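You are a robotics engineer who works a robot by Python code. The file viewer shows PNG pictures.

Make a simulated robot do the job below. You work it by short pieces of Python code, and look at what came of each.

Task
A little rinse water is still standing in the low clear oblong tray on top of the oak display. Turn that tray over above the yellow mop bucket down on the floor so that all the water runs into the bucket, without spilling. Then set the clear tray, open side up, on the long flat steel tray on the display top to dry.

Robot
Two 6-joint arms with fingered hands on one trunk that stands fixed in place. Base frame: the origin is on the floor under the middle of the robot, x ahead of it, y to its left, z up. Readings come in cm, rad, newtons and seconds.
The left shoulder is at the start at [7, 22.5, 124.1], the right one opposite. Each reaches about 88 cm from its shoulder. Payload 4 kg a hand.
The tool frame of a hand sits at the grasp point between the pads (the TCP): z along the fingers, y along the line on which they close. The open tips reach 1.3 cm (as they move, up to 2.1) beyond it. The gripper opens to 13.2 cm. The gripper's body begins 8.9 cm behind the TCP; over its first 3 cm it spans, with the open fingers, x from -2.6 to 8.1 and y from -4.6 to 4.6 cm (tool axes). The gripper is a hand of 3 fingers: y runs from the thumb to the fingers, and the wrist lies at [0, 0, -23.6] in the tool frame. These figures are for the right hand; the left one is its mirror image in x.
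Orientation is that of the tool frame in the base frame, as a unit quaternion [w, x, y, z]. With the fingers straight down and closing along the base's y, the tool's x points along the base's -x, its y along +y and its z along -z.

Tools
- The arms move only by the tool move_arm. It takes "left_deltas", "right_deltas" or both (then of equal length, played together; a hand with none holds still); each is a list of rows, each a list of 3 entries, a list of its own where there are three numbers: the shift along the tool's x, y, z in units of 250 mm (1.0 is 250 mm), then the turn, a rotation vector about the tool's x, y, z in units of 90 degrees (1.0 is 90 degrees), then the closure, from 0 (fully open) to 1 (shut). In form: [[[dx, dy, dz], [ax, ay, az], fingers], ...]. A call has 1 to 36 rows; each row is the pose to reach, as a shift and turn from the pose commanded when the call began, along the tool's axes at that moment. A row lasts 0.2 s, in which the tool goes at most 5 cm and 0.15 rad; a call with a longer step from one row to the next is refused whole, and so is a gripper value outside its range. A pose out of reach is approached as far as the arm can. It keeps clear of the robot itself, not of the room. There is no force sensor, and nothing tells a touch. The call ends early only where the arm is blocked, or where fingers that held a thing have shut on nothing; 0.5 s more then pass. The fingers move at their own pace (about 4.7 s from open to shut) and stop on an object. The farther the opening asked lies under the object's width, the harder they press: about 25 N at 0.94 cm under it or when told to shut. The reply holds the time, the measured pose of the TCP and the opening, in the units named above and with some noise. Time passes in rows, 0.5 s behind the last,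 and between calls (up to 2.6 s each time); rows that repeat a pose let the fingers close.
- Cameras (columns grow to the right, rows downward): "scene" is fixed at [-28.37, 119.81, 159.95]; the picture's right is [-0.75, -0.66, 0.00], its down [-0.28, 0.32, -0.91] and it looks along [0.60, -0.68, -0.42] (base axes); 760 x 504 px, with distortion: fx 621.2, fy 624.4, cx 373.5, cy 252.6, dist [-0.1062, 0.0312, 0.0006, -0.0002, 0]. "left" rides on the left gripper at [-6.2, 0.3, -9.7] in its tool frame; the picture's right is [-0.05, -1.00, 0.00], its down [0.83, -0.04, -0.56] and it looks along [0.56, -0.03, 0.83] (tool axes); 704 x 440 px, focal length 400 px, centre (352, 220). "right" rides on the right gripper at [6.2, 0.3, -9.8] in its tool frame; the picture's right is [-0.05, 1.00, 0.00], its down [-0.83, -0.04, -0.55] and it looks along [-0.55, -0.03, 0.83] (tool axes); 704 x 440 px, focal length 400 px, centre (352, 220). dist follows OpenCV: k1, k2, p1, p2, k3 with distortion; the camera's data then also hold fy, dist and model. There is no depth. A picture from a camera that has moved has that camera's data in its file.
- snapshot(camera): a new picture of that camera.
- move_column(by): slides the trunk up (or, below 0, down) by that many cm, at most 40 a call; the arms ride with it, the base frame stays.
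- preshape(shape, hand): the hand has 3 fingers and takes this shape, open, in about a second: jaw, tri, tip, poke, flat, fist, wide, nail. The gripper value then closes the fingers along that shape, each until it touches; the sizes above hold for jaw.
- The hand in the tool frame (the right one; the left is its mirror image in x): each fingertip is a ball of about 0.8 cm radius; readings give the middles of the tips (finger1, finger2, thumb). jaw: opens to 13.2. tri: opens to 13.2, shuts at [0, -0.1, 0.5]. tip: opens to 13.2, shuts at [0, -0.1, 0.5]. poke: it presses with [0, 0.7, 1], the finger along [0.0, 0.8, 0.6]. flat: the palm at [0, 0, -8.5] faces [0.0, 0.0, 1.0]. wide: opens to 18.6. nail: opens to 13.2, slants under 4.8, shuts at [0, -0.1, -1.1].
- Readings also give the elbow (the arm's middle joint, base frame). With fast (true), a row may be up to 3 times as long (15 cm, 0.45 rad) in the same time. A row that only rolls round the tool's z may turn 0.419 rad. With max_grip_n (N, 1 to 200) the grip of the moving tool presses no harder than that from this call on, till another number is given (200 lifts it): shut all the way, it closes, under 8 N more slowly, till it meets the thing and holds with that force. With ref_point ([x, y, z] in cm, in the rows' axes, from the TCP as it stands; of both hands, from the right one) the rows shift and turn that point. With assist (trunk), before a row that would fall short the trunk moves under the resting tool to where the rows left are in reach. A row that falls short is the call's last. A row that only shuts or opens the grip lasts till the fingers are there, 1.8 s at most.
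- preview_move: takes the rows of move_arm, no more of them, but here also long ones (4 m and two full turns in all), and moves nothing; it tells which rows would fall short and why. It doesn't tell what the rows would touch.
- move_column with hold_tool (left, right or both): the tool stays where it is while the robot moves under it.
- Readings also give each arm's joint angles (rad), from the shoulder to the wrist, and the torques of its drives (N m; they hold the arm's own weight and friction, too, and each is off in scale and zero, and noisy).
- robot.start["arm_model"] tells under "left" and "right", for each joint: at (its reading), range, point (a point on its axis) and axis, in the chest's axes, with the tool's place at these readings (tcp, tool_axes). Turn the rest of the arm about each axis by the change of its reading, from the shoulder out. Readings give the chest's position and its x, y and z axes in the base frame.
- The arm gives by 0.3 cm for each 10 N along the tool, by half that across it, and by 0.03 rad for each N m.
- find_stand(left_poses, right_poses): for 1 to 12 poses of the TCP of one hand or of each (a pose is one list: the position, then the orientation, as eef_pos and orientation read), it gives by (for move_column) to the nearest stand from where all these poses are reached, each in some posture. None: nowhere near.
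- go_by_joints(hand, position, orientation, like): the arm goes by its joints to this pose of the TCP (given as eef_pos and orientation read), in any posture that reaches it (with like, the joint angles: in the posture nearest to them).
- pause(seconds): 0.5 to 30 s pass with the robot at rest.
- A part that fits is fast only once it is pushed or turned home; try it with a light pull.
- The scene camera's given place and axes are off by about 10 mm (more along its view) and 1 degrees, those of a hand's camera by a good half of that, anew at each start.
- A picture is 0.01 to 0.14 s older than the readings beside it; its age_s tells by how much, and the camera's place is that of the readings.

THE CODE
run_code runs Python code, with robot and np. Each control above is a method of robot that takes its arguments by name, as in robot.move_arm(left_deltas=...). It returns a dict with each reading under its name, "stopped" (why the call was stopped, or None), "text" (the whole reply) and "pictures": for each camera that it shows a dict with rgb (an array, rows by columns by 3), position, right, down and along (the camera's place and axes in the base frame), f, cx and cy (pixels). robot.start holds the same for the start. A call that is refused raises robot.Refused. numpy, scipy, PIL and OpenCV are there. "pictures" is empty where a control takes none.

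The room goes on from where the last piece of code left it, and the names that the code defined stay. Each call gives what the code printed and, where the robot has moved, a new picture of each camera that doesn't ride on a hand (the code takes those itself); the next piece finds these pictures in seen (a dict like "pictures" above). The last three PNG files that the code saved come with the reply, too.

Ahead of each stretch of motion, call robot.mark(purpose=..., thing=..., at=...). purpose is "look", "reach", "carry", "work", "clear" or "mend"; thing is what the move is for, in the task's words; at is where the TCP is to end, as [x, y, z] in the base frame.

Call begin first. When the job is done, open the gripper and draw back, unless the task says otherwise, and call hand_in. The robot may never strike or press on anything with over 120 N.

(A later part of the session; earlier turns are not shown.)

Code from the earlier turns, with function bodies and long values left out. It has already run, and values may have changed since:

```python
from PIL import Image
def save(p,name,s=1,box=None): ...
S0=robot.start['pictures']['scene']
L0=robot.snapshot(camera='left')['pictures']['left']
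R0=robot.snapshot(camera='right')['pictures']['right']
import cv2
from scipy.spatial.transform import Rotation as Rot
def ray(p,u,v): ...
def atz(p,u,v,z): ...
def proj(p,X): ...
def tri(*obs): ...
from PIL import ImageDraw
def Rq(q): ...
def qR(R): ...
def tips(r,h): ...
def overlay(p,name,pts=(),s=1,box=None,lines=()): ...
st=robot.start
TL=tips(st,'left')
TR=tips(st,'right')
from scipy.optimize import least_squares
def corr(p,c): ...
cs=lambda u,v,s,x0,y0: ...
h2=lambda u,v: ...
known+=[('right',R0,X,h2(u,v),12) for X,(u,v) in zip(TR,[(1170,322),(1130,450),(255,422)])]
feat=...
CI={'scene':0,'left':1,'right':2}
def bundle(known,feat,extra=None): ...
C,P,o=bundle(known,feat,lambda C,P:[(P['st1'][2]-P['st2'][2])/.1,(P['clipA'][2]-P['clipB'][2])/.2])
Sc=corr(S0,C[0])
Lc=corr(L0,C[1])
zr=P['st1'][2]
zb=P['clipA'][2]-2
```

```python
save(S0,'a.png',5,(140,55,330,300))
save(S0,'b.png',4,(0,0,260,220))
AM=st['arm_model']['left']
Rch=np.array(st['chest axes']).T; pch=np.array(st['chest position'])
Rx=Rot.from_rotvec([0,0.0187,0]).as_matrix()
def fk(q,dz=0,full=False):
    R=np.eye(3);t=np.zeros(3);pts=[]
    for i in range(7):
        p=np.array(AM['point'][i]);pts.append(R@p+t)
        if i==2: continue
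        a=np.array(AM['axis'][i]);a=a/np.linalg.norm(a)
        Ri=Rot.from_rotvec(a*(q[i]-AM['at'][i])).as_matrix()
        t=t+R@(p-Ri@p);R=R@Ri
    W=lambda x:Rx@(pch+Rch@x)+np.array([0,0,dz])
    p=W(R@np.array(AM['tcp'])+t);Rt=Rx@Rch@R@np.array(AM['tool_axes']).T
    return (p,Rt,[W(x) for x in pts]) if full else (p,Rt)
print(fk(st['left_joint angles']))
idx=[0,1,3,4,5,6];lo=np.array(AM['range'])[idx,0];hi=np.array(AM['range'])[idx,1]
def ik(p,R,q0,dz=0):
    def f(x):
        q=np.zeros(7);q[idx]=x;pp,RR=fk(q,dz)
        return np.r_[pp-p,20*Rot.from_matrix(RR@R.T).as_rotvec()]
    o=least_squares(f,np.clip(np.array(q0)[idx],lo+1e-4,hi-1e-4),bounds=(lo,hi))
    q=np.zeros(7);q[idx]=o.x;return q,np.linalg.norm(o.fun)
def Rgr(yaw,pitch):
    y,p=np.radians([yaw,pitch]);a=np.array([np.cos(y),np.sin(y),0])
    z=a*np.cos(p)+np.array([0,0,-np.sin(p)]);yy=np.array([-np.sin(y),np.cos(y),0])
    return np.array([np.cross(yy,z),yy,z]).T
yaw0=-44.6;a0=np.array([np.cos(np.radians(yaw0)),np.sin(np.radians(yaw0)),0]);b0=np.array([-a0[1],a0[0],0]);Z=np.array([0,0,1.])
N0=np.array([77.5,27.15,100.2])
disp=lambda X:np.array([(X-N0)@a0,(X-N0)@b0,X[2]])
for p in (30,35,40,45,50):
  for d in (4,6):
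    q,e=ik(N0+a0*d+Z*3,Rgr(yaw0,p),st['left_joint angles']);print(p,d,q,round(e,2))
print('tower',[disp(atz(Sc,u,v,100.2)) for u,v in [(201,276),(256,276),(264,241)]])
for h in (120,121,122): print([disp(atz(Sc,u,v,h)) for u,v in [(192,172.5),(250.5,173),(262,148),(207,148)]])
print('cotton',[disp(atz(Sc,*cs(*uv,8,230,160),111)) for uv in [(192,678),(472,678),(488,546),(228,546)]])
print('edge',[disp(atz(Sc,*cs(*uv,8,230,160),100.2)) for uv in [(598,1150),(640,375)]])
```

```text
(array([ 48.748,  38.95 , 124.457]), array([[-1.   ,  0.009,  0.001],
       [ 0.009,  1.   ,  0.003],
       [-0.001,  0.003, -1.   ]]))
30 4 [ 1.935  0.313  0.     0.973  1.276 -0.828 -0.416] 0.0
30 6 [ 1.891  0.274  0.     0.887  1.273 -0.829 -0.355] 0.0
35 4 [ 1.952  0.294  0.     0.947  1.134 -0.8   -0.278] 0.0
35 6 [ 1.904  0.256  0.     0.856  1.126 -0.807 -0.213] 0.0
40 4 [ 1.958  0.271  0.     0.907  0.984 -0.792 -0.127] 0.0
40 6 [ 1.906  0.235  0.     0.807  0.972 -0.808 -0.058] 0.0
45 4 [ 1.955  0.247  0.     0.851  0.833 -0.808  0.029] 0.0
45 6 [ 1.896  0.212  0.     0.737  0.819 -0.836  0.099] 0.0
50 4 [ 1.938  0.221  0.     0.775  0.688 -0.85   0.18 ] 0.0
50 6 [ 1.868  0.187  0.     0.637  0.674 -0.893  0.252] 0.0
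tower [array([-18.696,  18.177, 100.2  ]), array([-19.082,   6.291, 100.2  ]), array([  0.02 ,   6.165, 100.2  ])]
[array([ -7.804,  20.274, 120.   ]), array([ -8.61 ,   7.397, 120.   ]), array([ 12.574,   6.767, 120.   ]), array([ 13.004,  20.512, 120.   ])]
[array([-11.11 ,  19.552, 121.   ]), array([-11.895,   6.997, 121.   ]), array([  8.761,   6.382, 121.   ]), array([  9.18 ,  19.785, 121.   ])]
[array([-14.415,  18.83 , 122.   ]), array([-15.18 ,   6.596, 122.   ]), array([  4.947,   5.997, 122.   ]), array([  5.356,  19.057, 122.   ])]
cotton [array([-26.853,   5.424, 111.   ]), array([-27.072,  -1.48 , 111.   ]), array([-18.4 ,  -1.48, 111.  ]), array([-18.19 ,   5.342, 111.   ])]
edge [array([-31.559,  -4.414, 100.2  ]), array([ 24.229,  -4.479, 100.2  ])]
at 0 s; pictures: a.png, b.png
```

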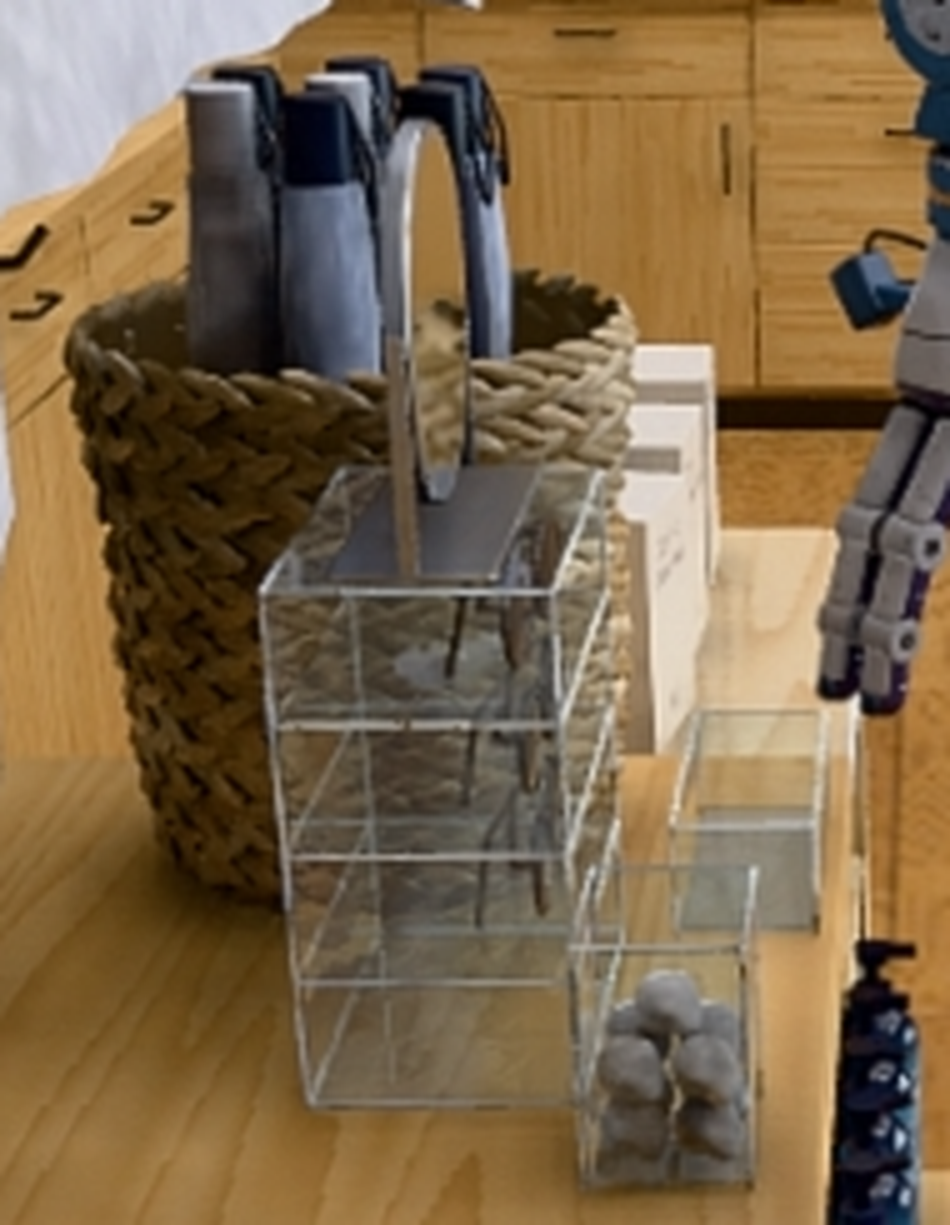

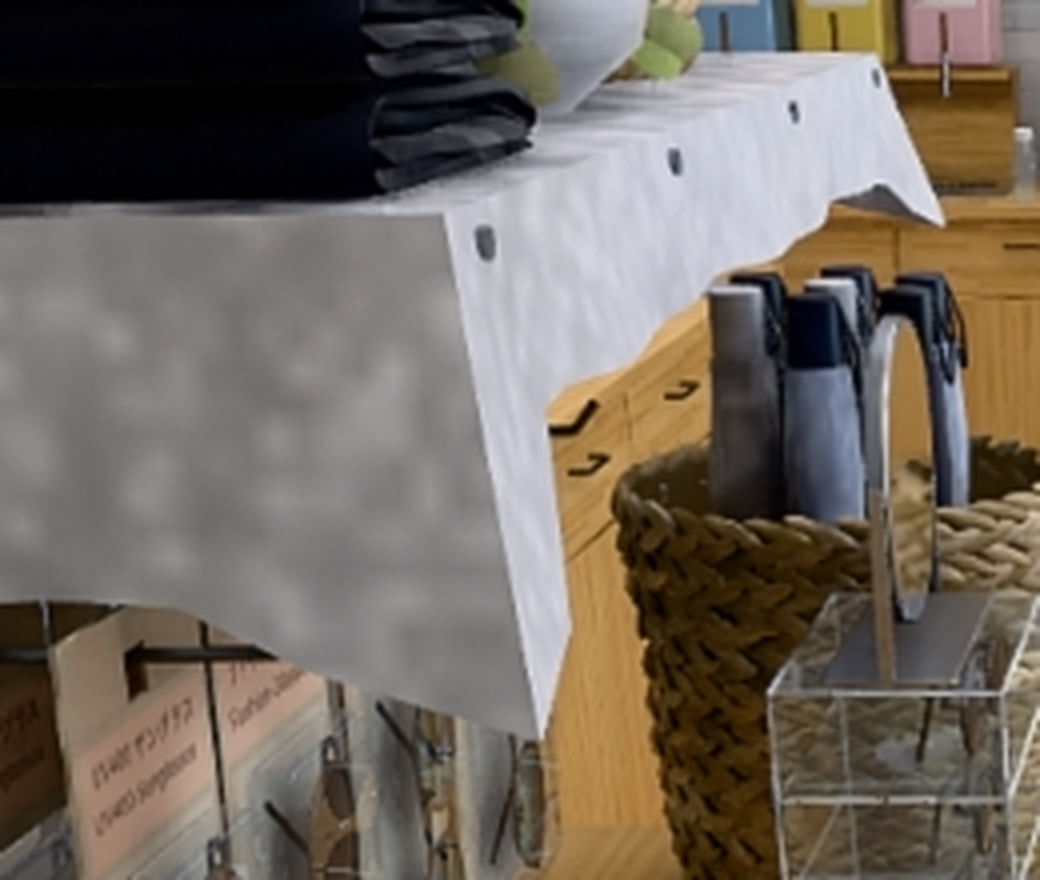

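```python
pL=np.array(st['left_eef_pos']);RL=Rq(st['left_orientation'])
T=lambda x,y,z:pL+RL@np.array([x,y,z])
ln=[]
th=np.linspace(0,2*np.pi,25)
for yy in (-3.5,3.5):
    c=[T(3.3*np.cos(t),yy,-23.6+3.3*np.sin(t)) for t in th];ln+=list(zip(c[:-1],c[1:]))
c=[T(3.4*np.cos(t),3.4*np.sin(t),-19) for t in th];ln+=list(zip(c[:-1],c[1:]))
c=[T(x,y,-8.9) for x,y in [(2.6,4.6),(-2.6,4.6),(-2.6,-4.6),(2.6,-4.6),(2.6,4.6)]];ln+=list(zip(c[:-1],c[1:]))
overlay(Sc,'a.png',[T(0,0,-23.6),T(-6.2,.3,-9.7)],6,(280,0,480,205),ln)
# placing
yaw1=57.7;a1=np.array([np.cos(np.radians(yaw1)),np.sin(np.radians(yaw1)),0]);M1=np.array([55.75,61.85,100.4])
for p in (35,40,45):
    X=M1+a1*(-8.35+6-2)+Z*3
    q,e=ik(X,Rgr(yaw1,p),st['left_joint angles']);print('place',p,q,round(e,2),disp(X))
# pour
for p in (35,40,45):
  d=6;q,e=ik(N0+a0*d+Z*3,Rgr(yaw0,p),st['left_joint angles'])
  lip=Rgr(0,p).T@np.array([16.7-d,0,2.5])
  for yw in (-90,-100):
    R0_=Rgr(yw,p);ax=lip+np.array([0,0,23.6]);ax/=np.linalg.norm(ax)
    for dz in (-25,-30,-35):
        R=R0_;X=np.array([44,-31,37])-R@lip
        qq,e=ik(X,R,q,dz);print(p,yw,dz,qq,round(e,2),X-23.6*R[:,2])
```

```text
place 35 [ 2.967  1.713  0.     2.035 -2.788 -1.364  3.002] 4.25 [-38.925   5.185 103.4  ]
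place 40 [ 2.967  1.49   0.     1.931 -2.384 -1.216  3.002] 4.03 [-38.925   5.185 103.4  ]
place 45 [ 2.967  1.413  0.     1.889 -2.208 -1.171  3.002] 3.29 [-38.925   5.185 103.4  ]
35 -90 -25 [ 0.711 -0.375  0.     0.187  1.217 -0.659 -0.822] 1.28 [44.    -0.968 48.036]
35 -90 -30 [ 1.019 -0.401  0.     0.662  1.556 -0.701 -1.113] 0.41 [44.    -0.968 48.036]
35 -90 -35 [ 1.185 -0.401  0.     0.878  1.658 -0.82  -1.196] 2.34 [44.    -0.968 48.036]
35 -100 -25 [ 0.766 -0.377  0.     0.187  1.053 -0.713 -0.756] 3.52 [49.215 -1.424 48.036]
35 -100 -30 [ 0.83  -0.381  0.     0.187  1.017 -0.828 -0.678] 0.78 [49.215 -1.424 48.036]
35 -100 -35 [ 1.13  -0.401  0.     0.635  1.287 -0.839 -0.907] 0.81 [49.215 -1.424 48.036]
40 -90 -25 [ 0.729 -0.396  0.     0.187  1.091 -0.607 -0.7  ] 0.67 [44.    -2.221 49.67 ]
40 -90 -30 [ 1.019 -0.401  0.     0.631  1.45  -0.671 -1.01 ] 1.57 [44.    -2.221 49.67 ]
40 -90 -35 [ 1.195 -0.401  0.     0.862  1.581 -0.785 -1.118] 3.48 [44.    -2.221 49.67 ]
40 -100 -25 [ 0.78  -0.397  0.     0.187  0.944 -0.67  -0.659] 2.91 [48.997 -2.659 49.67 ]
40 -100 -30 [ 0.837 -0.401  0.     0.166  0.896 -0.798 -0.567] 0.21 [48.997 -2.659 49.67 ]
40 -100 -35 [ 1.122 -0.401  0.     0.591  1.189 -0.826 -0.814] 1.98 [48.997 -2.659 49.67 ]
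45 -90 -25 [ 0.703 -0.401  0.     0.114  0.927 -0.606 -0.547] 0.82 [44.    -3.612 51.188]
45 -90 -30 [ 1.01  -0.401  0.     0.579  1.315 -0.65  -0.876] 2.73 [44.    -3.612 51.188]
45 -90 -35 [ 1.201 -0.401  0.     0.836  1.488 -0.754 -1.022] 4.62 [44.    -3.612 51.188]
45 -100 -25 [ 0.779 -0.401  0.     0.167  0.851 -0.659 -0.579] 2.54 [48.756 -4.028 51.188]
45 -100 -30 [ 0.779 -0.401  0.     0.04   0.762 -0.83  -0.451] 1.19 [48.756 -4.028 51.188]
45 -100 -35 [ 1.098 -0.401  0.     0.515  1.064 -0.828 -0.693] 3.15 [48.756 -4.028 51.188]
at 0 s; pictures: a.png
```

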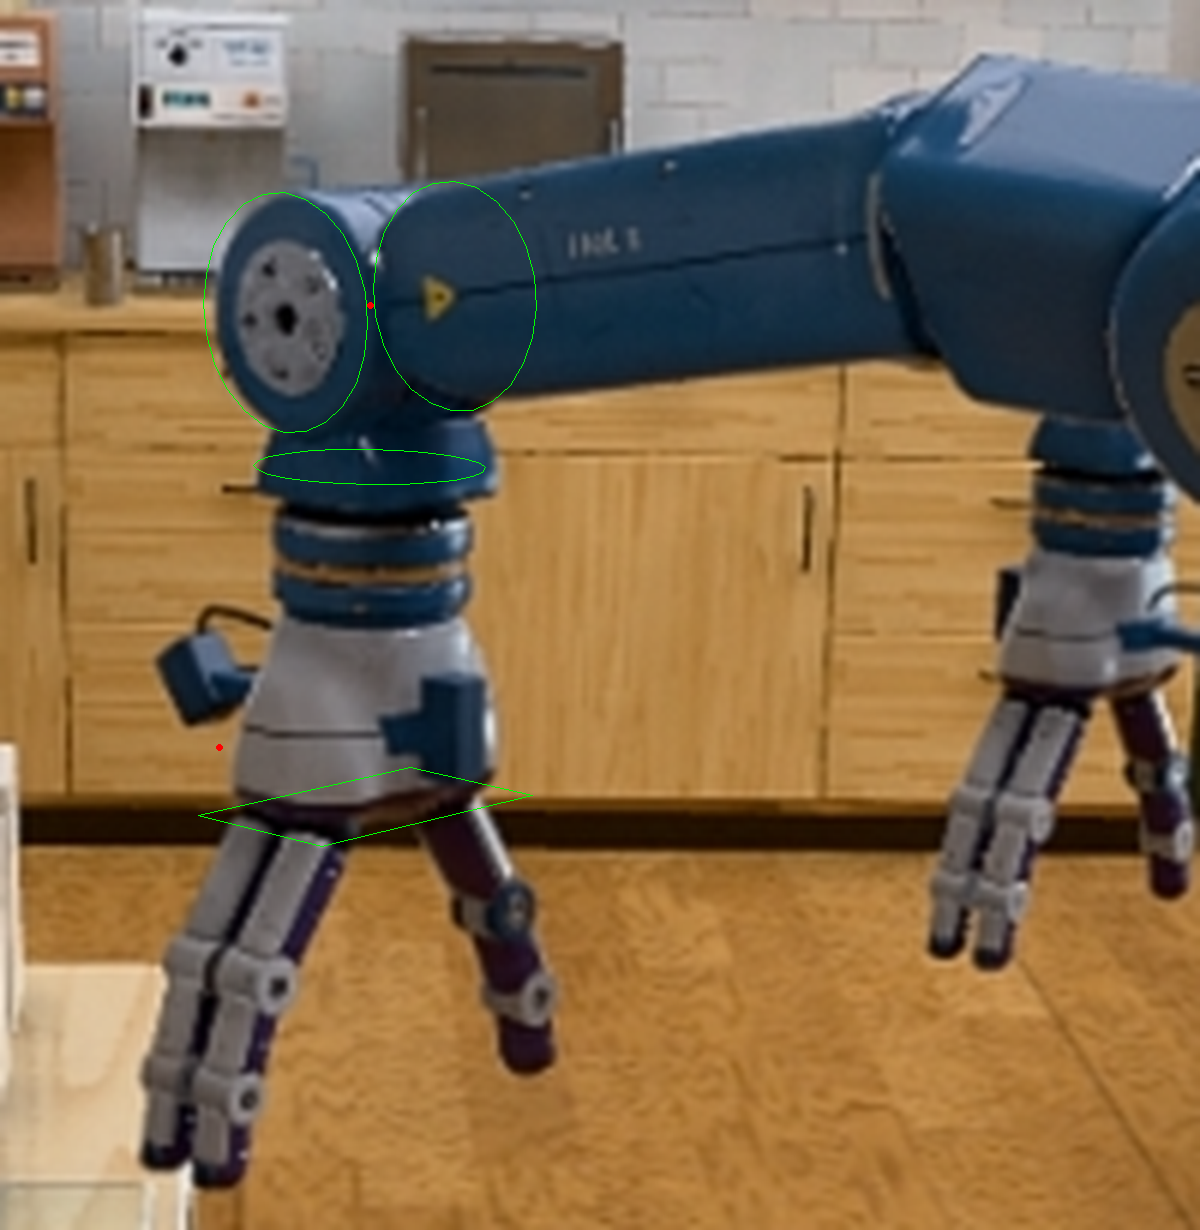

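```python
from scipy.spatial.transform import Slerp
cur=st
def pose(r=None):
    r=r or cur;return np.array(r['left_eef_pos']),Rq(r['left_orientation'])
def rows(poses,g):
    p0,R0=pose();g=np.broadcast_to(g,len(poses))
    return [[(R0.T@(p-p0)/25).tolist(),(Rot.from_matrix(R0.T@R).as_rotvec()/(np.pi/2)).tolist(),float(gg)] for (p,R),gg in zip(poses,g)]
def steps(poses):
    ps=[pose()]+list(poses)
    return max(np.linalg.norm(b[0]-a[0]) for a,b in zip(ps,ps[1:])),max(Rot.from_matrix(a[1].T@b[1]).magnitude() for a,b in zip(ps,ps[1:]))
D=lambda s,t,z:np.array([*(N0+a0*s+b0*t)[:2],z])
PIT=35;d=5
lip=Rgr(0,PIT).T@np.array([16.7-d,3.45,1.1])
axl=np.array([lip[0],0,lip[2]+23.6]);axl/=np.linalg.norm(axl)
def pourpose(phi,W,yw=-95):
    R=Rgr(yw,PIT)@Rot.from_rotvec(-axl*np.radians(phi)).as_matrix()
    return W+23.6*R[:,2],R
W=np.array([46.5,-0.8,80.])
way=[(D(0,-3.5,116),Rgr(yaw0,PIT)),(D(5,0,104.6),Rgr(yaw0,PIT)),(D(5,-16,108),Rgr(yaw0-10,PIT))]+[pourpose(f,W) for f in (0,45,90,135,180,135,90,45,0)]
way+=[(np.array([58,10,95.]),Rgr(-30,PIT)),(np.array([52,35,112.]),Rgr(20,PIT)),(M1+a1*(-8)+Z*12,Rgr(yaw1,PIT)),(M1+a1*(-4)+Z*4.4,Rgr(yaw1,PIT))]
q=np.array(st['left_joint angles']);prev=pose()
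for p,R in way:
    sl=Slerp([0,1],Rot.from_matrix([prev[1],R]))
    for u in np.linspace(0,1,7)[1:]: q,e=ik(prev[0]+(p-prev[0])*u,sl(u).as_matrix(),q)
    prev=(p,R);print(p,q,round(e,2),'lip',p+R@lip)
r=robot.preview_move(left_deltas=rows(way,.24));print(r['text'])
```

```text
[ 75.042  24.658 116.   ] [ 2.376  0.369  0.     1.303  0.918 -0.745 -0.152] 0.0 lip [ 85.796  18.899 117.1  ]
[ 81.06   23.639 104.6  ] [ 1.959  0.276  0.     0.917  1.109 -0.805 -0.223] 0.0 lip [ 91.813  17.881 105.7  ]
[ 69.826  12.247 108.   ] [ 2.322  0.156  0.     1.565  1.362 -0.734 -0.608] 0.0 lip [ 79.415   4.708 109.1  ]
[ 44.815 -20.058  66.464] [ 1.081 -0.401  0.     0.675  1.431 -0.751 -1.027] 0.33 lip [ 47.232 -32.015  67.564]
[ 40.979 -20.311  67.924] [ 1.079 -0.401  0.     0.672  1.297 -0.895 -0.166] 0.33 lip [ 46.305 -31.022  65.299]
[ 39.288 -21.581  71.451] [ 1.076 -0.401  0.     0.667  1.337 -1.066  0.579] 0.35 lip [ 43.907 -30.435  64.361]
[ 40.733 -23.127  74.978] [ 1.074 -0.401  0.     0.663  1.49  -1.17   1.28 ] 0.36 lip [ 41.444 -30.597  65.299]
[ 44.467 -24.041  76.439] [ 1.074 -0.401  0.     0.662  1.677 -1.161  1.971] 0.36 lip [ 40.359 -31.413  67.564]
[ 40.733 -23.127  74.978] [ 1.074 -0.401  0.     0.663  1.49  -1.17   1.28 ] 0.36 lip [ 41.444 -30.597  65.299]
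[ 39.288 -21.581  71.451] [ 1.076 -0.401  0.     0.667  1.337 -1.066  0.579] 0.35 lip [ 43.907 -30.435  64.361]
[ 40.979 -20.311  67.924] [ 1.079 -0.401  0.     0.672  1.297 -0.895 -0.166] 0.33 lip [ 46.305 -31.022  65.299]
[ 44.815 -20.058  66.464] [ 1.081 -0.401  0.     0.675  1.431 -0.751 -1.027] 0.33 lip [ 47.232 -32.015  67.564]
[58. 10. 95.] [ 2.211 -0.167  0.     2.158  2.686 -0.974 -1.449] 0.0 lip [69.857  7.138 96.1  ]
[ 52.  35. 112.] [ 2.619  1.372  0.     2.513  2.862 -1.24  -2.677] 9.34 lip [ 61.814  42.244 113.1  ]
[ 51.475  55.088 112.4  ] [ 2.916  1.916  0.     2.274  2.862 -1.594 -3.002] 10.52 lip [ 54.811  66.821 113.5  ]
[ 53.613  58.469 104.8  ] [ 2.886  1.995  0.     2.088  2.862 -1.376 -3.002] 8.66 lip [ 56.948  70.202 105.9  ]
left hand would fall short: row 4, 5, 6, 7, 8, 9, 10, 11, 12, 13, 14, 15, 16 (row 4: the arm would meet the robot's body; short by 4.6 cm and 0.052 rad; another posture of the arm reaches the last pose; with assist the robot looks for a place from which the rows are in reach)
left fingertips at the last pose, as now bent (base frame): [[47.8, 63.3, 105.4], [47.1, 62.1, 103.5], [60.0, 54.6, 104.5]]
at 0 s; pictures: scene
```

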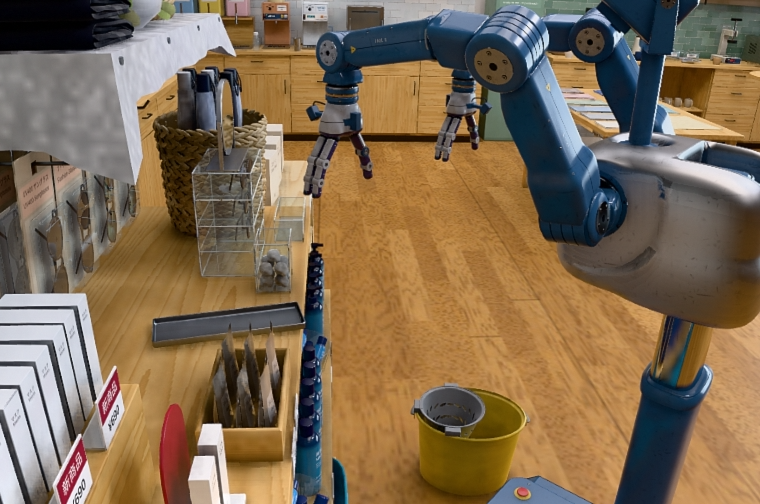

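```python
import time,re
def feas(W,yw=-95,pit=35):
    R=Rgr(yw,pit);way=[(D(5,-16,108),Rgr(yaw0-10,PIT)),(np.array(W)+np.array([0,10,0])+23.6*R[:,2],R),(np.array(W)+23.6*R[:,2],R)]
    r=robot.preview_move(left_deltas=rows(way,.24));return r['text'].split('\n')[0]
t0=time.time()
for x,z in [(44,76),(48,80),(48,86),(52,84),(52,90),(56,90),(56,96),(60,98),(44,95),(48,105),(44,120)]:
    for y in (0,3):
        q,e=ik(np.array([x,y,z])+23.6*Rgr(-95,35)[:,2],Rgr(-95,35),[1,-.3,0,.7,1.4,-.7,-1])
        print(x,y,z,q[:4],round(e,1),feas([x,y,z])[:130])
print(time.time()-t0)
```

```text
44 0 76 [ 0.931 -0.377  0.     0.538] 0.0 left hand would fall short: row 3 (row 3: the arm would meet the robot's body; short by 2.2 cm and 0.0 rad; no clear posture reach
44 3 76 [ 1.004 -0.338  0.     0.686] 0.0 every row is in reach
48 0 80 [ 1.076 -0.387  0.     0.631] 0.0 left hand would fall short: row 3 (row 3: the arm would meet the robot's body; short by 1.1 cm and 0.0 rad; no clear posture reach
48 3 80 [ 1.137 -0.346  0.     0.757] 0.0 every row is in reach
48 0 86 [ 1.296 -0.401  0.     0.916] 1.6 left hand would fall short: row 3 (row 3: joint 2 at its end (1 is at the shoulder); short by 1.1 cm and 0.0 rad; no clear posture
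48 3 86 [ 1.394 -0.401  0.     1.097] 0.2 every row is in reach
52 0 84 [ 1.179 -0.388  0.     0.643] 0.0 every row is in reach
52 3 84 [ 1.238 -0.348  0.     0.766] 0.0 every row is in reach
52 0 90 [ 1.391 -0.401  0.     0.897] 1.5 left hand would fall short: row 3 (row 3: joint 2 at its end (1 is at the shoulder); short by 0.7 cm and 0.0 rad; no clear posture
52 3 90 [ 1.491 -0.401  0.     1.083] 0.0 every row is in reach
56 0 90 [ 1.35  -0.399  0.     0.73 ] 0.0 every row is in reach
56 3 90 [ 1.401 -0.357  0.     0.838] 0.0 every row is in reach
56 0 96 [ 1.523 -0.401  0.     0.9  ] 1.6 left hand would fall short: row 3 (row 3: joint 2 at its end (1 is at the shoulder); short by 0.5 cm and 0.0 rad; the last pose is
56 3 96 [ 1.626 -0.401  0.     1.088] 0.1 every row is in reach
60 0 98 [ 1.531 -0.401  0.     0.779] 0.3 every row is in reach
60 3 98 [ 1.594 -0.368  0.     0.907] 0.0 every row is in reach
44 0 95 [ 1.537 -0.401  0.     1.275] 6.0 left hand would fall short: row 3 (row 3: the arm would meet the robot's body; short by 9.6 cm and 0.0 rad; no clear posture reach
44 3 95 [ 1.618 -0.401  0.     1.421] 4.3 left hand would fall short: row 3 (row 3: the arm would meet the robot's body; short by 6.5 cm and 0.0 rad; no clear posture reach
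48 0 105 [ 1.796 -0.401  0.     1.349] 7.1 left hand would fall short: row 2, 3 (row 2: the arm would meet the robot's body; short by 4.3 cm and 0.087 rad; no clear posture 
48 3 105 [ 1.877 -0.401  0.     1.492] 5.3 left hand would fall short: row 3 (row 3: the arm would meet the robot's body; short by 9.6 cm and 0.0 rad; no clear posture reach
44 0 120 [ 2.234 -0.401  0.     1.686] 11.5 left hand would fall short: row 2, 3 (row 2: the arm would meet the robot's body; short by 11.1 cm and 0.227 rad; no clear posture
44 3 120 [ 2.307 -0.401  0.     1.802] 9.3 left hand would fall short: row 2, 3 (row 2: the arm would meet the robot's body; short by 7.2 cm and 0.157 rad; no clear posture 
9.713692426681519
at 0 s; pictures: scene
```

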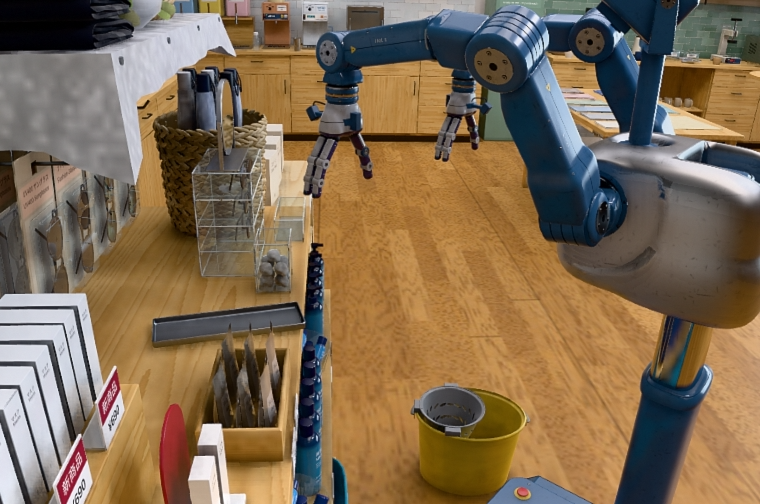

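```python
for q4 in (0.35,0.45,0.55):
  for q1 in (0.9,1.0,1.1,1.2):
    for q2 in (-0.36,-0.375,-0.39):
        p,R=fk([q1,q2,0,q4,1.3,-.8,-1]);Wq=p-23.6*R[:,2]
        print(q1,q2,q4,Wq.round(1),feas(Wq,-100)[27:120])
```

```text
0.9 -0.36 0.35 [47.9  0.3 77.8]  row 3 (row 3: the arm is stretched; short by 3.5 cm and 0.0 rad; no clear posture reaches th
0.9 -0.375 0.35 [47.6 -0.6 78.1]  row 3 (row 3: the arm is stretched; short by 3.3 cm and 0.0 rad; no clear posture reaches th
0.9 -0.39 0.35 [47.3 -1.5 78.3]  row 3 (row 3: the arm would meet the robot's body; short by 3.6 cm and 0.0 rad; no clear pos
1.0 -0.36 0.35 [52.3  0.3 81.9]  row 3 (row 3: the arm is stretched; short by 3.5 cm and 0.0 rad; no clear posture reaches th
1.0 -0.375 0.35 [52.  -0.6 82.1]  row 3 (row 3: the arm would meet the robot's body; short by 3.9 cm and 0.0 rad; no clear pos
1.0 -0.39 0.35 [51.7 -1.5 82.3]  row 3 (row 3: the arm is stretched; short by 3.5 cm and 0.0 rad; no clear posture reaches th
1.1 -0.36 0.35 [56.3  0.3 86.4]  row 3 (row 3: the arm is stretched; short by 4.6 cm and 0.0 rad; the last pose is in reach w
1.1 -0.375 0.35 [56.  -0.6 86.6]  row 3 (row 3: the arm is stretched; short by 4.4 cm and 0.0 rad; the last pose is in reach w
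1.1 -0.39 0.35 [55.7 -1.5 86.7]  row 3 (row 3: the arm is stretched; short by 3.9 cm and 0.0 rad; the last pose is in reach w
1.2 -0.36 0.35 [59.8  0.3 91.3]  row 3 (row 3: the arm is stretched; short by 4.6 cm and 0.0 rad; the last pose is in reach w
1.2 -0.375 0.35 [59.5 -0.6 91.4]  row 3 (row 3: the arm is stretched; short by 4.6 cm and 0.0 rad; the last pose is in reach w
1.2 -0.39 0.35 [59.1 -1.5 91.6]  row 3 (row 3: the arm is stretched; short by 4.3 cm and 0.0 rad; the last pose is in reach w
0.9 -0.36 0.45 [45.2  0.6 76.1]  row 3 (row 3: the arm would meet the robot's body; short by 2.6 cm and 0.0 rad; no clear pos
0.9 -0.375 0.45 [45.  -0.3 76.3]  row 3 (row 3: the arm would meet the robot's body; short by 2.3 cm and 0.0 rad; no clear pos
0.9 -0.39 0.45 [44.7 -1.1 76.5]  row 3 (row 3: the arm would meet the robot's body; short by 3.1 cm and 0.0 rad; no clear pos
1.0 -0.36 0.45 [49.8  0.6 79.9]  row 3 (row 3: the arm is stretched; short by 3.0 cm and 0.0 rad; no clear posture reaches th
1.0 -0.375 0.45 [49.6 -0.3 80.1]  row 3 (row 3: the arm is stretched; short by 2.8 cm and 0.0 rad; no clear posture reaches th
1.0 -0.39 0.45 [49.3 -1.1 80.3]  row 3 (row 3: the arm is stretched; short by 2.7 cm and 0.0 rad; no clear posture reaches th
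1.1 -0.36 0.45 [54.   0.6 84.2]  row 3 (row 3: the arm is stretched; short by 2.9 cm and 0.0 rad; the last pose is in reach w
1.1 -0.375 0.45 [53.7 -0.3 84.3]  row 3 (row 3: the arm is stretched; short by 2.8 cm and 0.0 rad; the last pose is in reach w
1.1 -0.39 0.45 [53.4 -1.1 84.5]  row 3 (row 3: the arm is stretched; short by 2.9 cm and 0.0 rad; the last pose is in reach w
1.2 -0.36 0.45 [57.8  0.6 88.8]  row 3 (row 3: joint 3 at its end (1 is at the shoulder); short by 3.5 cm and 0.0 rad; the la
1.2 -0.375 0.45 [57.5 -0.3 88.9]  row 3 (row 3: the arm is stretched; short by 3.5 cm and 0.0 rad; the last pose is in reach w
1.2 -0.39 0.45 [57.2 -1.1 89.1]  row 3 (row 3: the arm is stretched; short by 3.4 cm and 0.0 rad; the last pose is in reach w
0.9 -0.36 0.55 [42.5  1.  74.6]  row 3 (row 3: the arm would meet the robot's body; short by 1.6 cm and 0.0 rad; no clear pos
0.9 -0.375 0.55 [42.2  0.2 74.8]  row 3 (row 3: the arm would meet the robot's body; short by 2.4 cm and 0.0 rad; no clear pos
0.9 -0.39 0.55 [42.  -0.7 75. ]  row 3 (row 3: the arm would meet the robot's body; short by 3.2 cm and 0.0 rad; no clear pos
1.0 -0.36 0.55 [47.2  1.  78.1]  row 3 (row 3: the arm would meet the robot's body; short by 1.3 cm and 0.0 rad; no clear pos
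1.0 -0.375 0.55 [47.   0.2 78.3]  row 3 (row 3: the arm would meet the robot's body; short by 1.3 cm and 0.0 rad; no clear pos
1.0 -0.39 0.55 [46.7 -0.7 78.5]  row 3 (row 3: the arm would meet the robot's body; short by 2.0 cm and 0.0 rad; no clear pos
1.1 -0.36 0.55 [51.6  1.  82.1]  row 3 (row 3: the arm would meet the robot's body; short by 1.4 cm and 0.0 rad; the last pos
1.1 -0.375 0.55 [51.3  0.2 82.3]  row 3 (row 3: the arm would meet the robot's body; short by 1.4 cm and 0.0 rad; the last pos
1.1 -0.39 0.55 [51.  -0.7 82.4]  row 3 (row 3: the arm is stretched; short by 1.1 cm and 0.0 rad; no clear posture reaches th
1.2 -0.36 0.55 [55.6  1.  86.6]  row 3 (row 3: the arm is stretched; short by 1.4 cm and 0.0 rad; the last pose is in reach w
1.2 -0.375 0.55 [55.3  0.2 86.7]  row 3 (row 3: the arm is stretched; short by 1.3 cm and 0.0 rad; the last pose is in reach w
1.2 -0.39 0.55 [55.  -0.7 86.8]  row 3 (row 3: the arm would meet the robot's body; short by 1.8 cm and 0.0 rad; the last pos
at 0 s; pictures: scene
```

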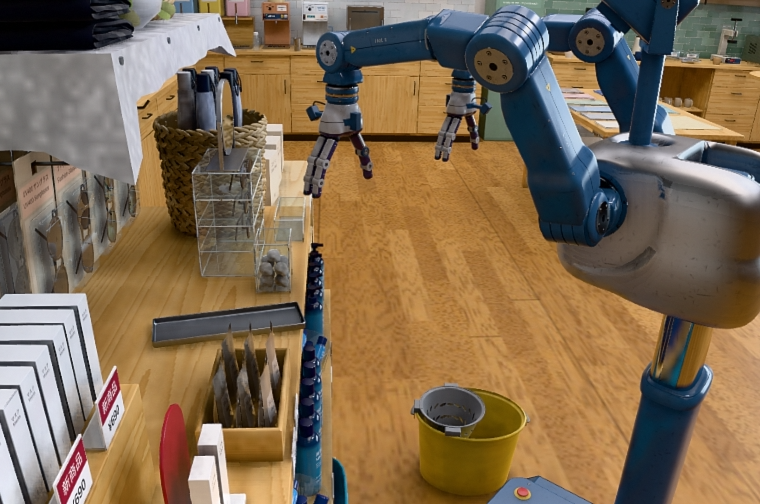

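```python
def ease(n,a=.25):
    u=np.linspace(0,1,2001);v=np.minimum(1,np.minimum(u,1-u)/a);v=np.sin(v*np.pi/2)
    s=np.cumsum(v);s=s/s[-1];return np.interp(np.arange(1,n+1)/n,u,s)
def line(p1,R1,n,start=None):
    p0,R0=start or pose();sl=Slerp([0,1],Rot.from_matrix([R0,R1]))
    return [(p0+(np.array(p1)-p0)*u,sl(min(u,1)).as_matrix()) for u in ease(n)]
def show(r):
    print('stopped',r['stopped'],'t',r['clock']);
    for k in ('left_eef_pos','left_orientation','left_finger_gap','left_fingertips','left_joint angles','left_joint torques','chest position'): print(k,r[k])
def go(poses,g,**kw):
    global cur
    print('steps',steps(poses))
    cur=robot.move_arm(left_deltas=rows(poses,g),**kw);show(cur)
    p,R=pose();print('err',p-poses[-1][0],Rot.from_matrix(R@poses[-1][1].T).as_rotvec())
    return cur
def prev(poses,g): print(steps(poses),robot.preview_move(left_deltas=rows(poses,g))['text'])
def snap(c='left'): return robot.snapshot(camera=c)['pictures'][c]
tg=D(-0.5,-3,116);ps=line(tg,Rgr(yaw0,PIT),13)
pv=robot.preview_move(left_deltas=rows(ps,.28))['text'];print(pv,steps(ps))
if pv.startswith('every'):
    robot.mark(purpose='reach',thing='clear oblong tray',at=tg.tolist())
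    go(ps,np.linspace(.03,.28,13))
    r1=cur;L1=snap();S1=snap('scene');save(L1,'l.png',2);save(S1,'a.png',5,(170,60,400,300))
```

```text
every row is in reach
left fingertips at the last pose, as now bent (base frame): [[80.9, 29.7, 116.6], [79.9, 30.7, 114.7], [69.8, 19.7, 115.7]] (np.float64(2.8959467245131214), 0.11368146900823448)
steps (np.float64(2.8959467245131214), 0.11368146900823448)
stopped None t 3.8
left_eef_pos [75.02, 25.12, 115.95]
left_orientation [0.427, 0.336, 0.82, -0.177]
left_finger_gap 9.36
left_fingertips [[-1.17, 5.57, 0.56], [1.15, 5.54, 0.49], [0.04, -5.57, 0.42]]
left_joint angles [2.374, 0.382, 0.0, 1.293, 0.908, -0.756, -0.15]
left_joint torques [16.61, -3.38, -0.06, -6.32, 0.41, -0.18, 0.03]
chest position [2.4, 0.03, 124.06]
err [-0.018 -0.245 -0.05 ] [-0.004  0.001 -0.001]
at 4 s; pictures: scene, l.png, a.png
```

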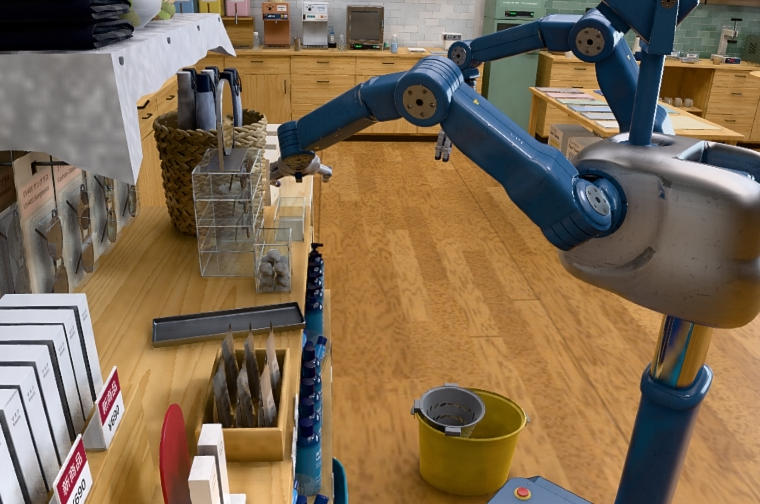

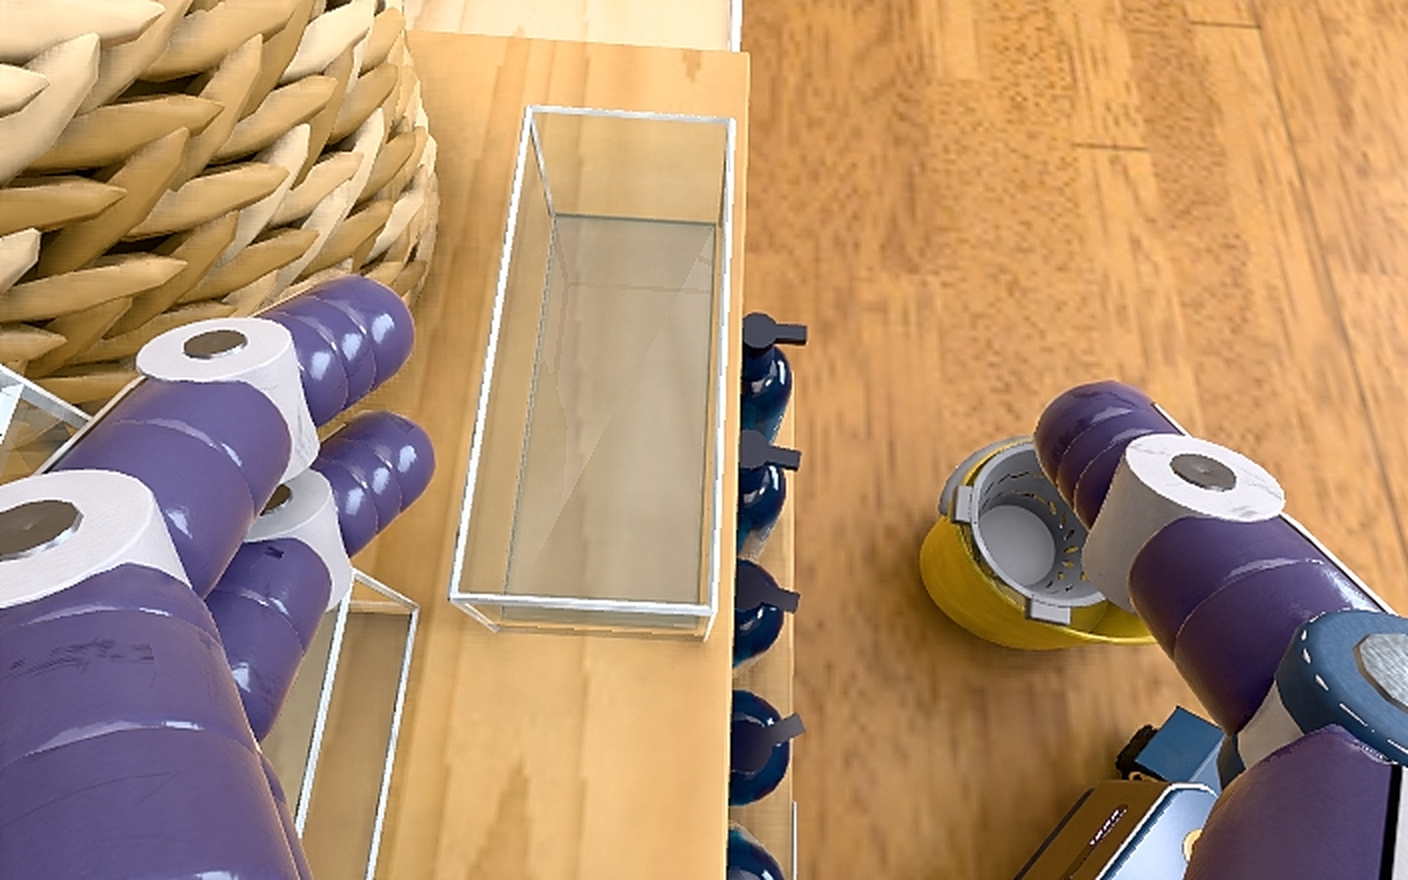

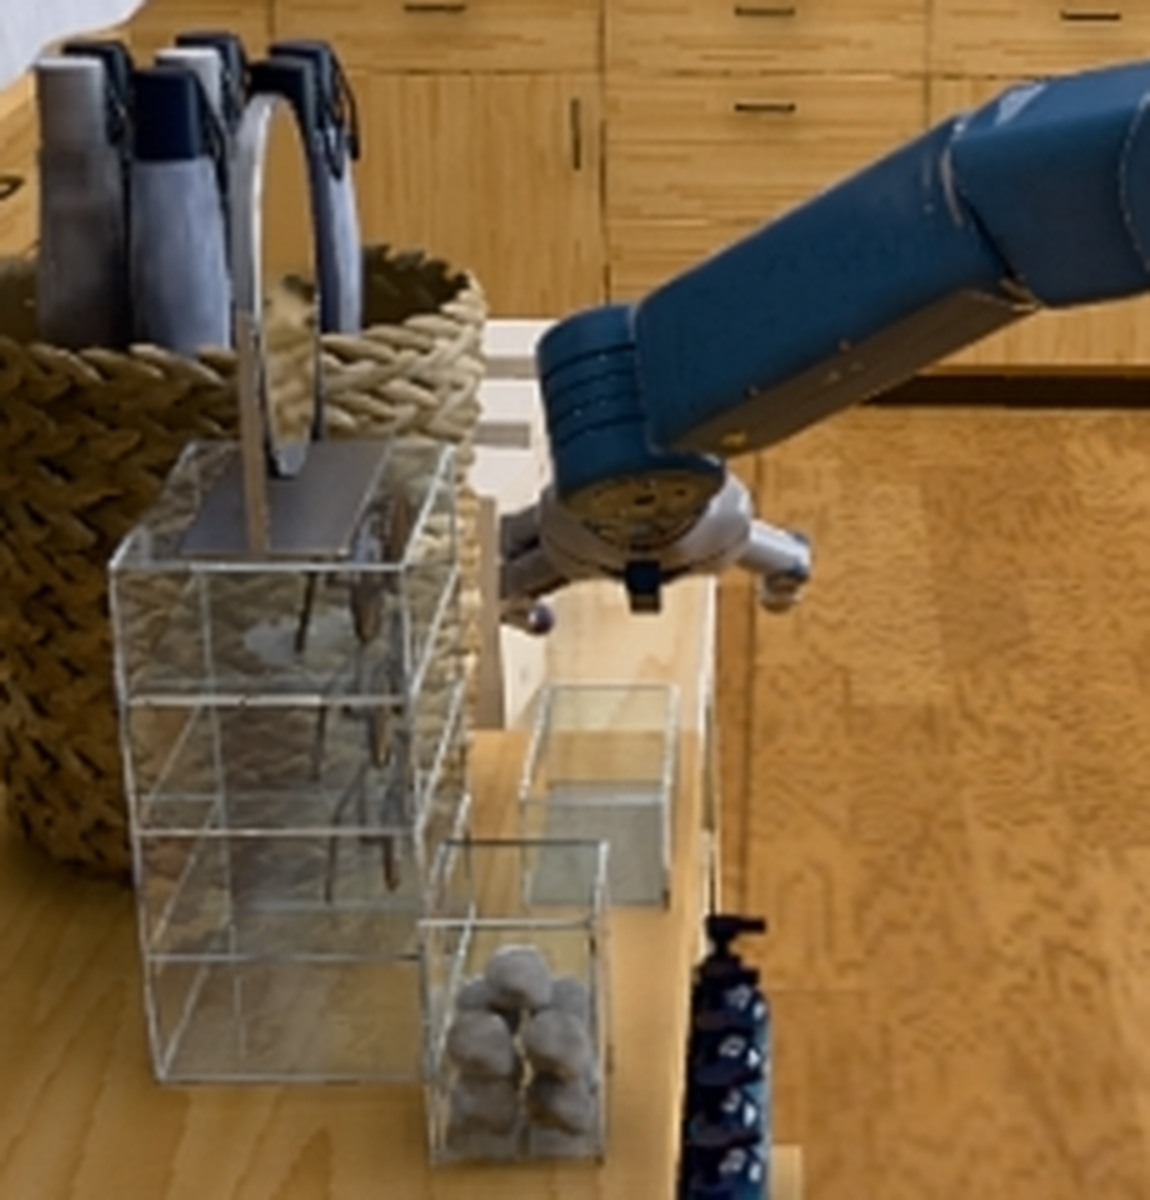

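```python
save(L1,'a.png',8,(245,10,395,130))
save(L1,'b.png',6,(140,270,380,440))
save(S0,'c.png',14,(245,185,325,255))
```

```text
at 4 s; pictures: a.png, b.png, c.png
```

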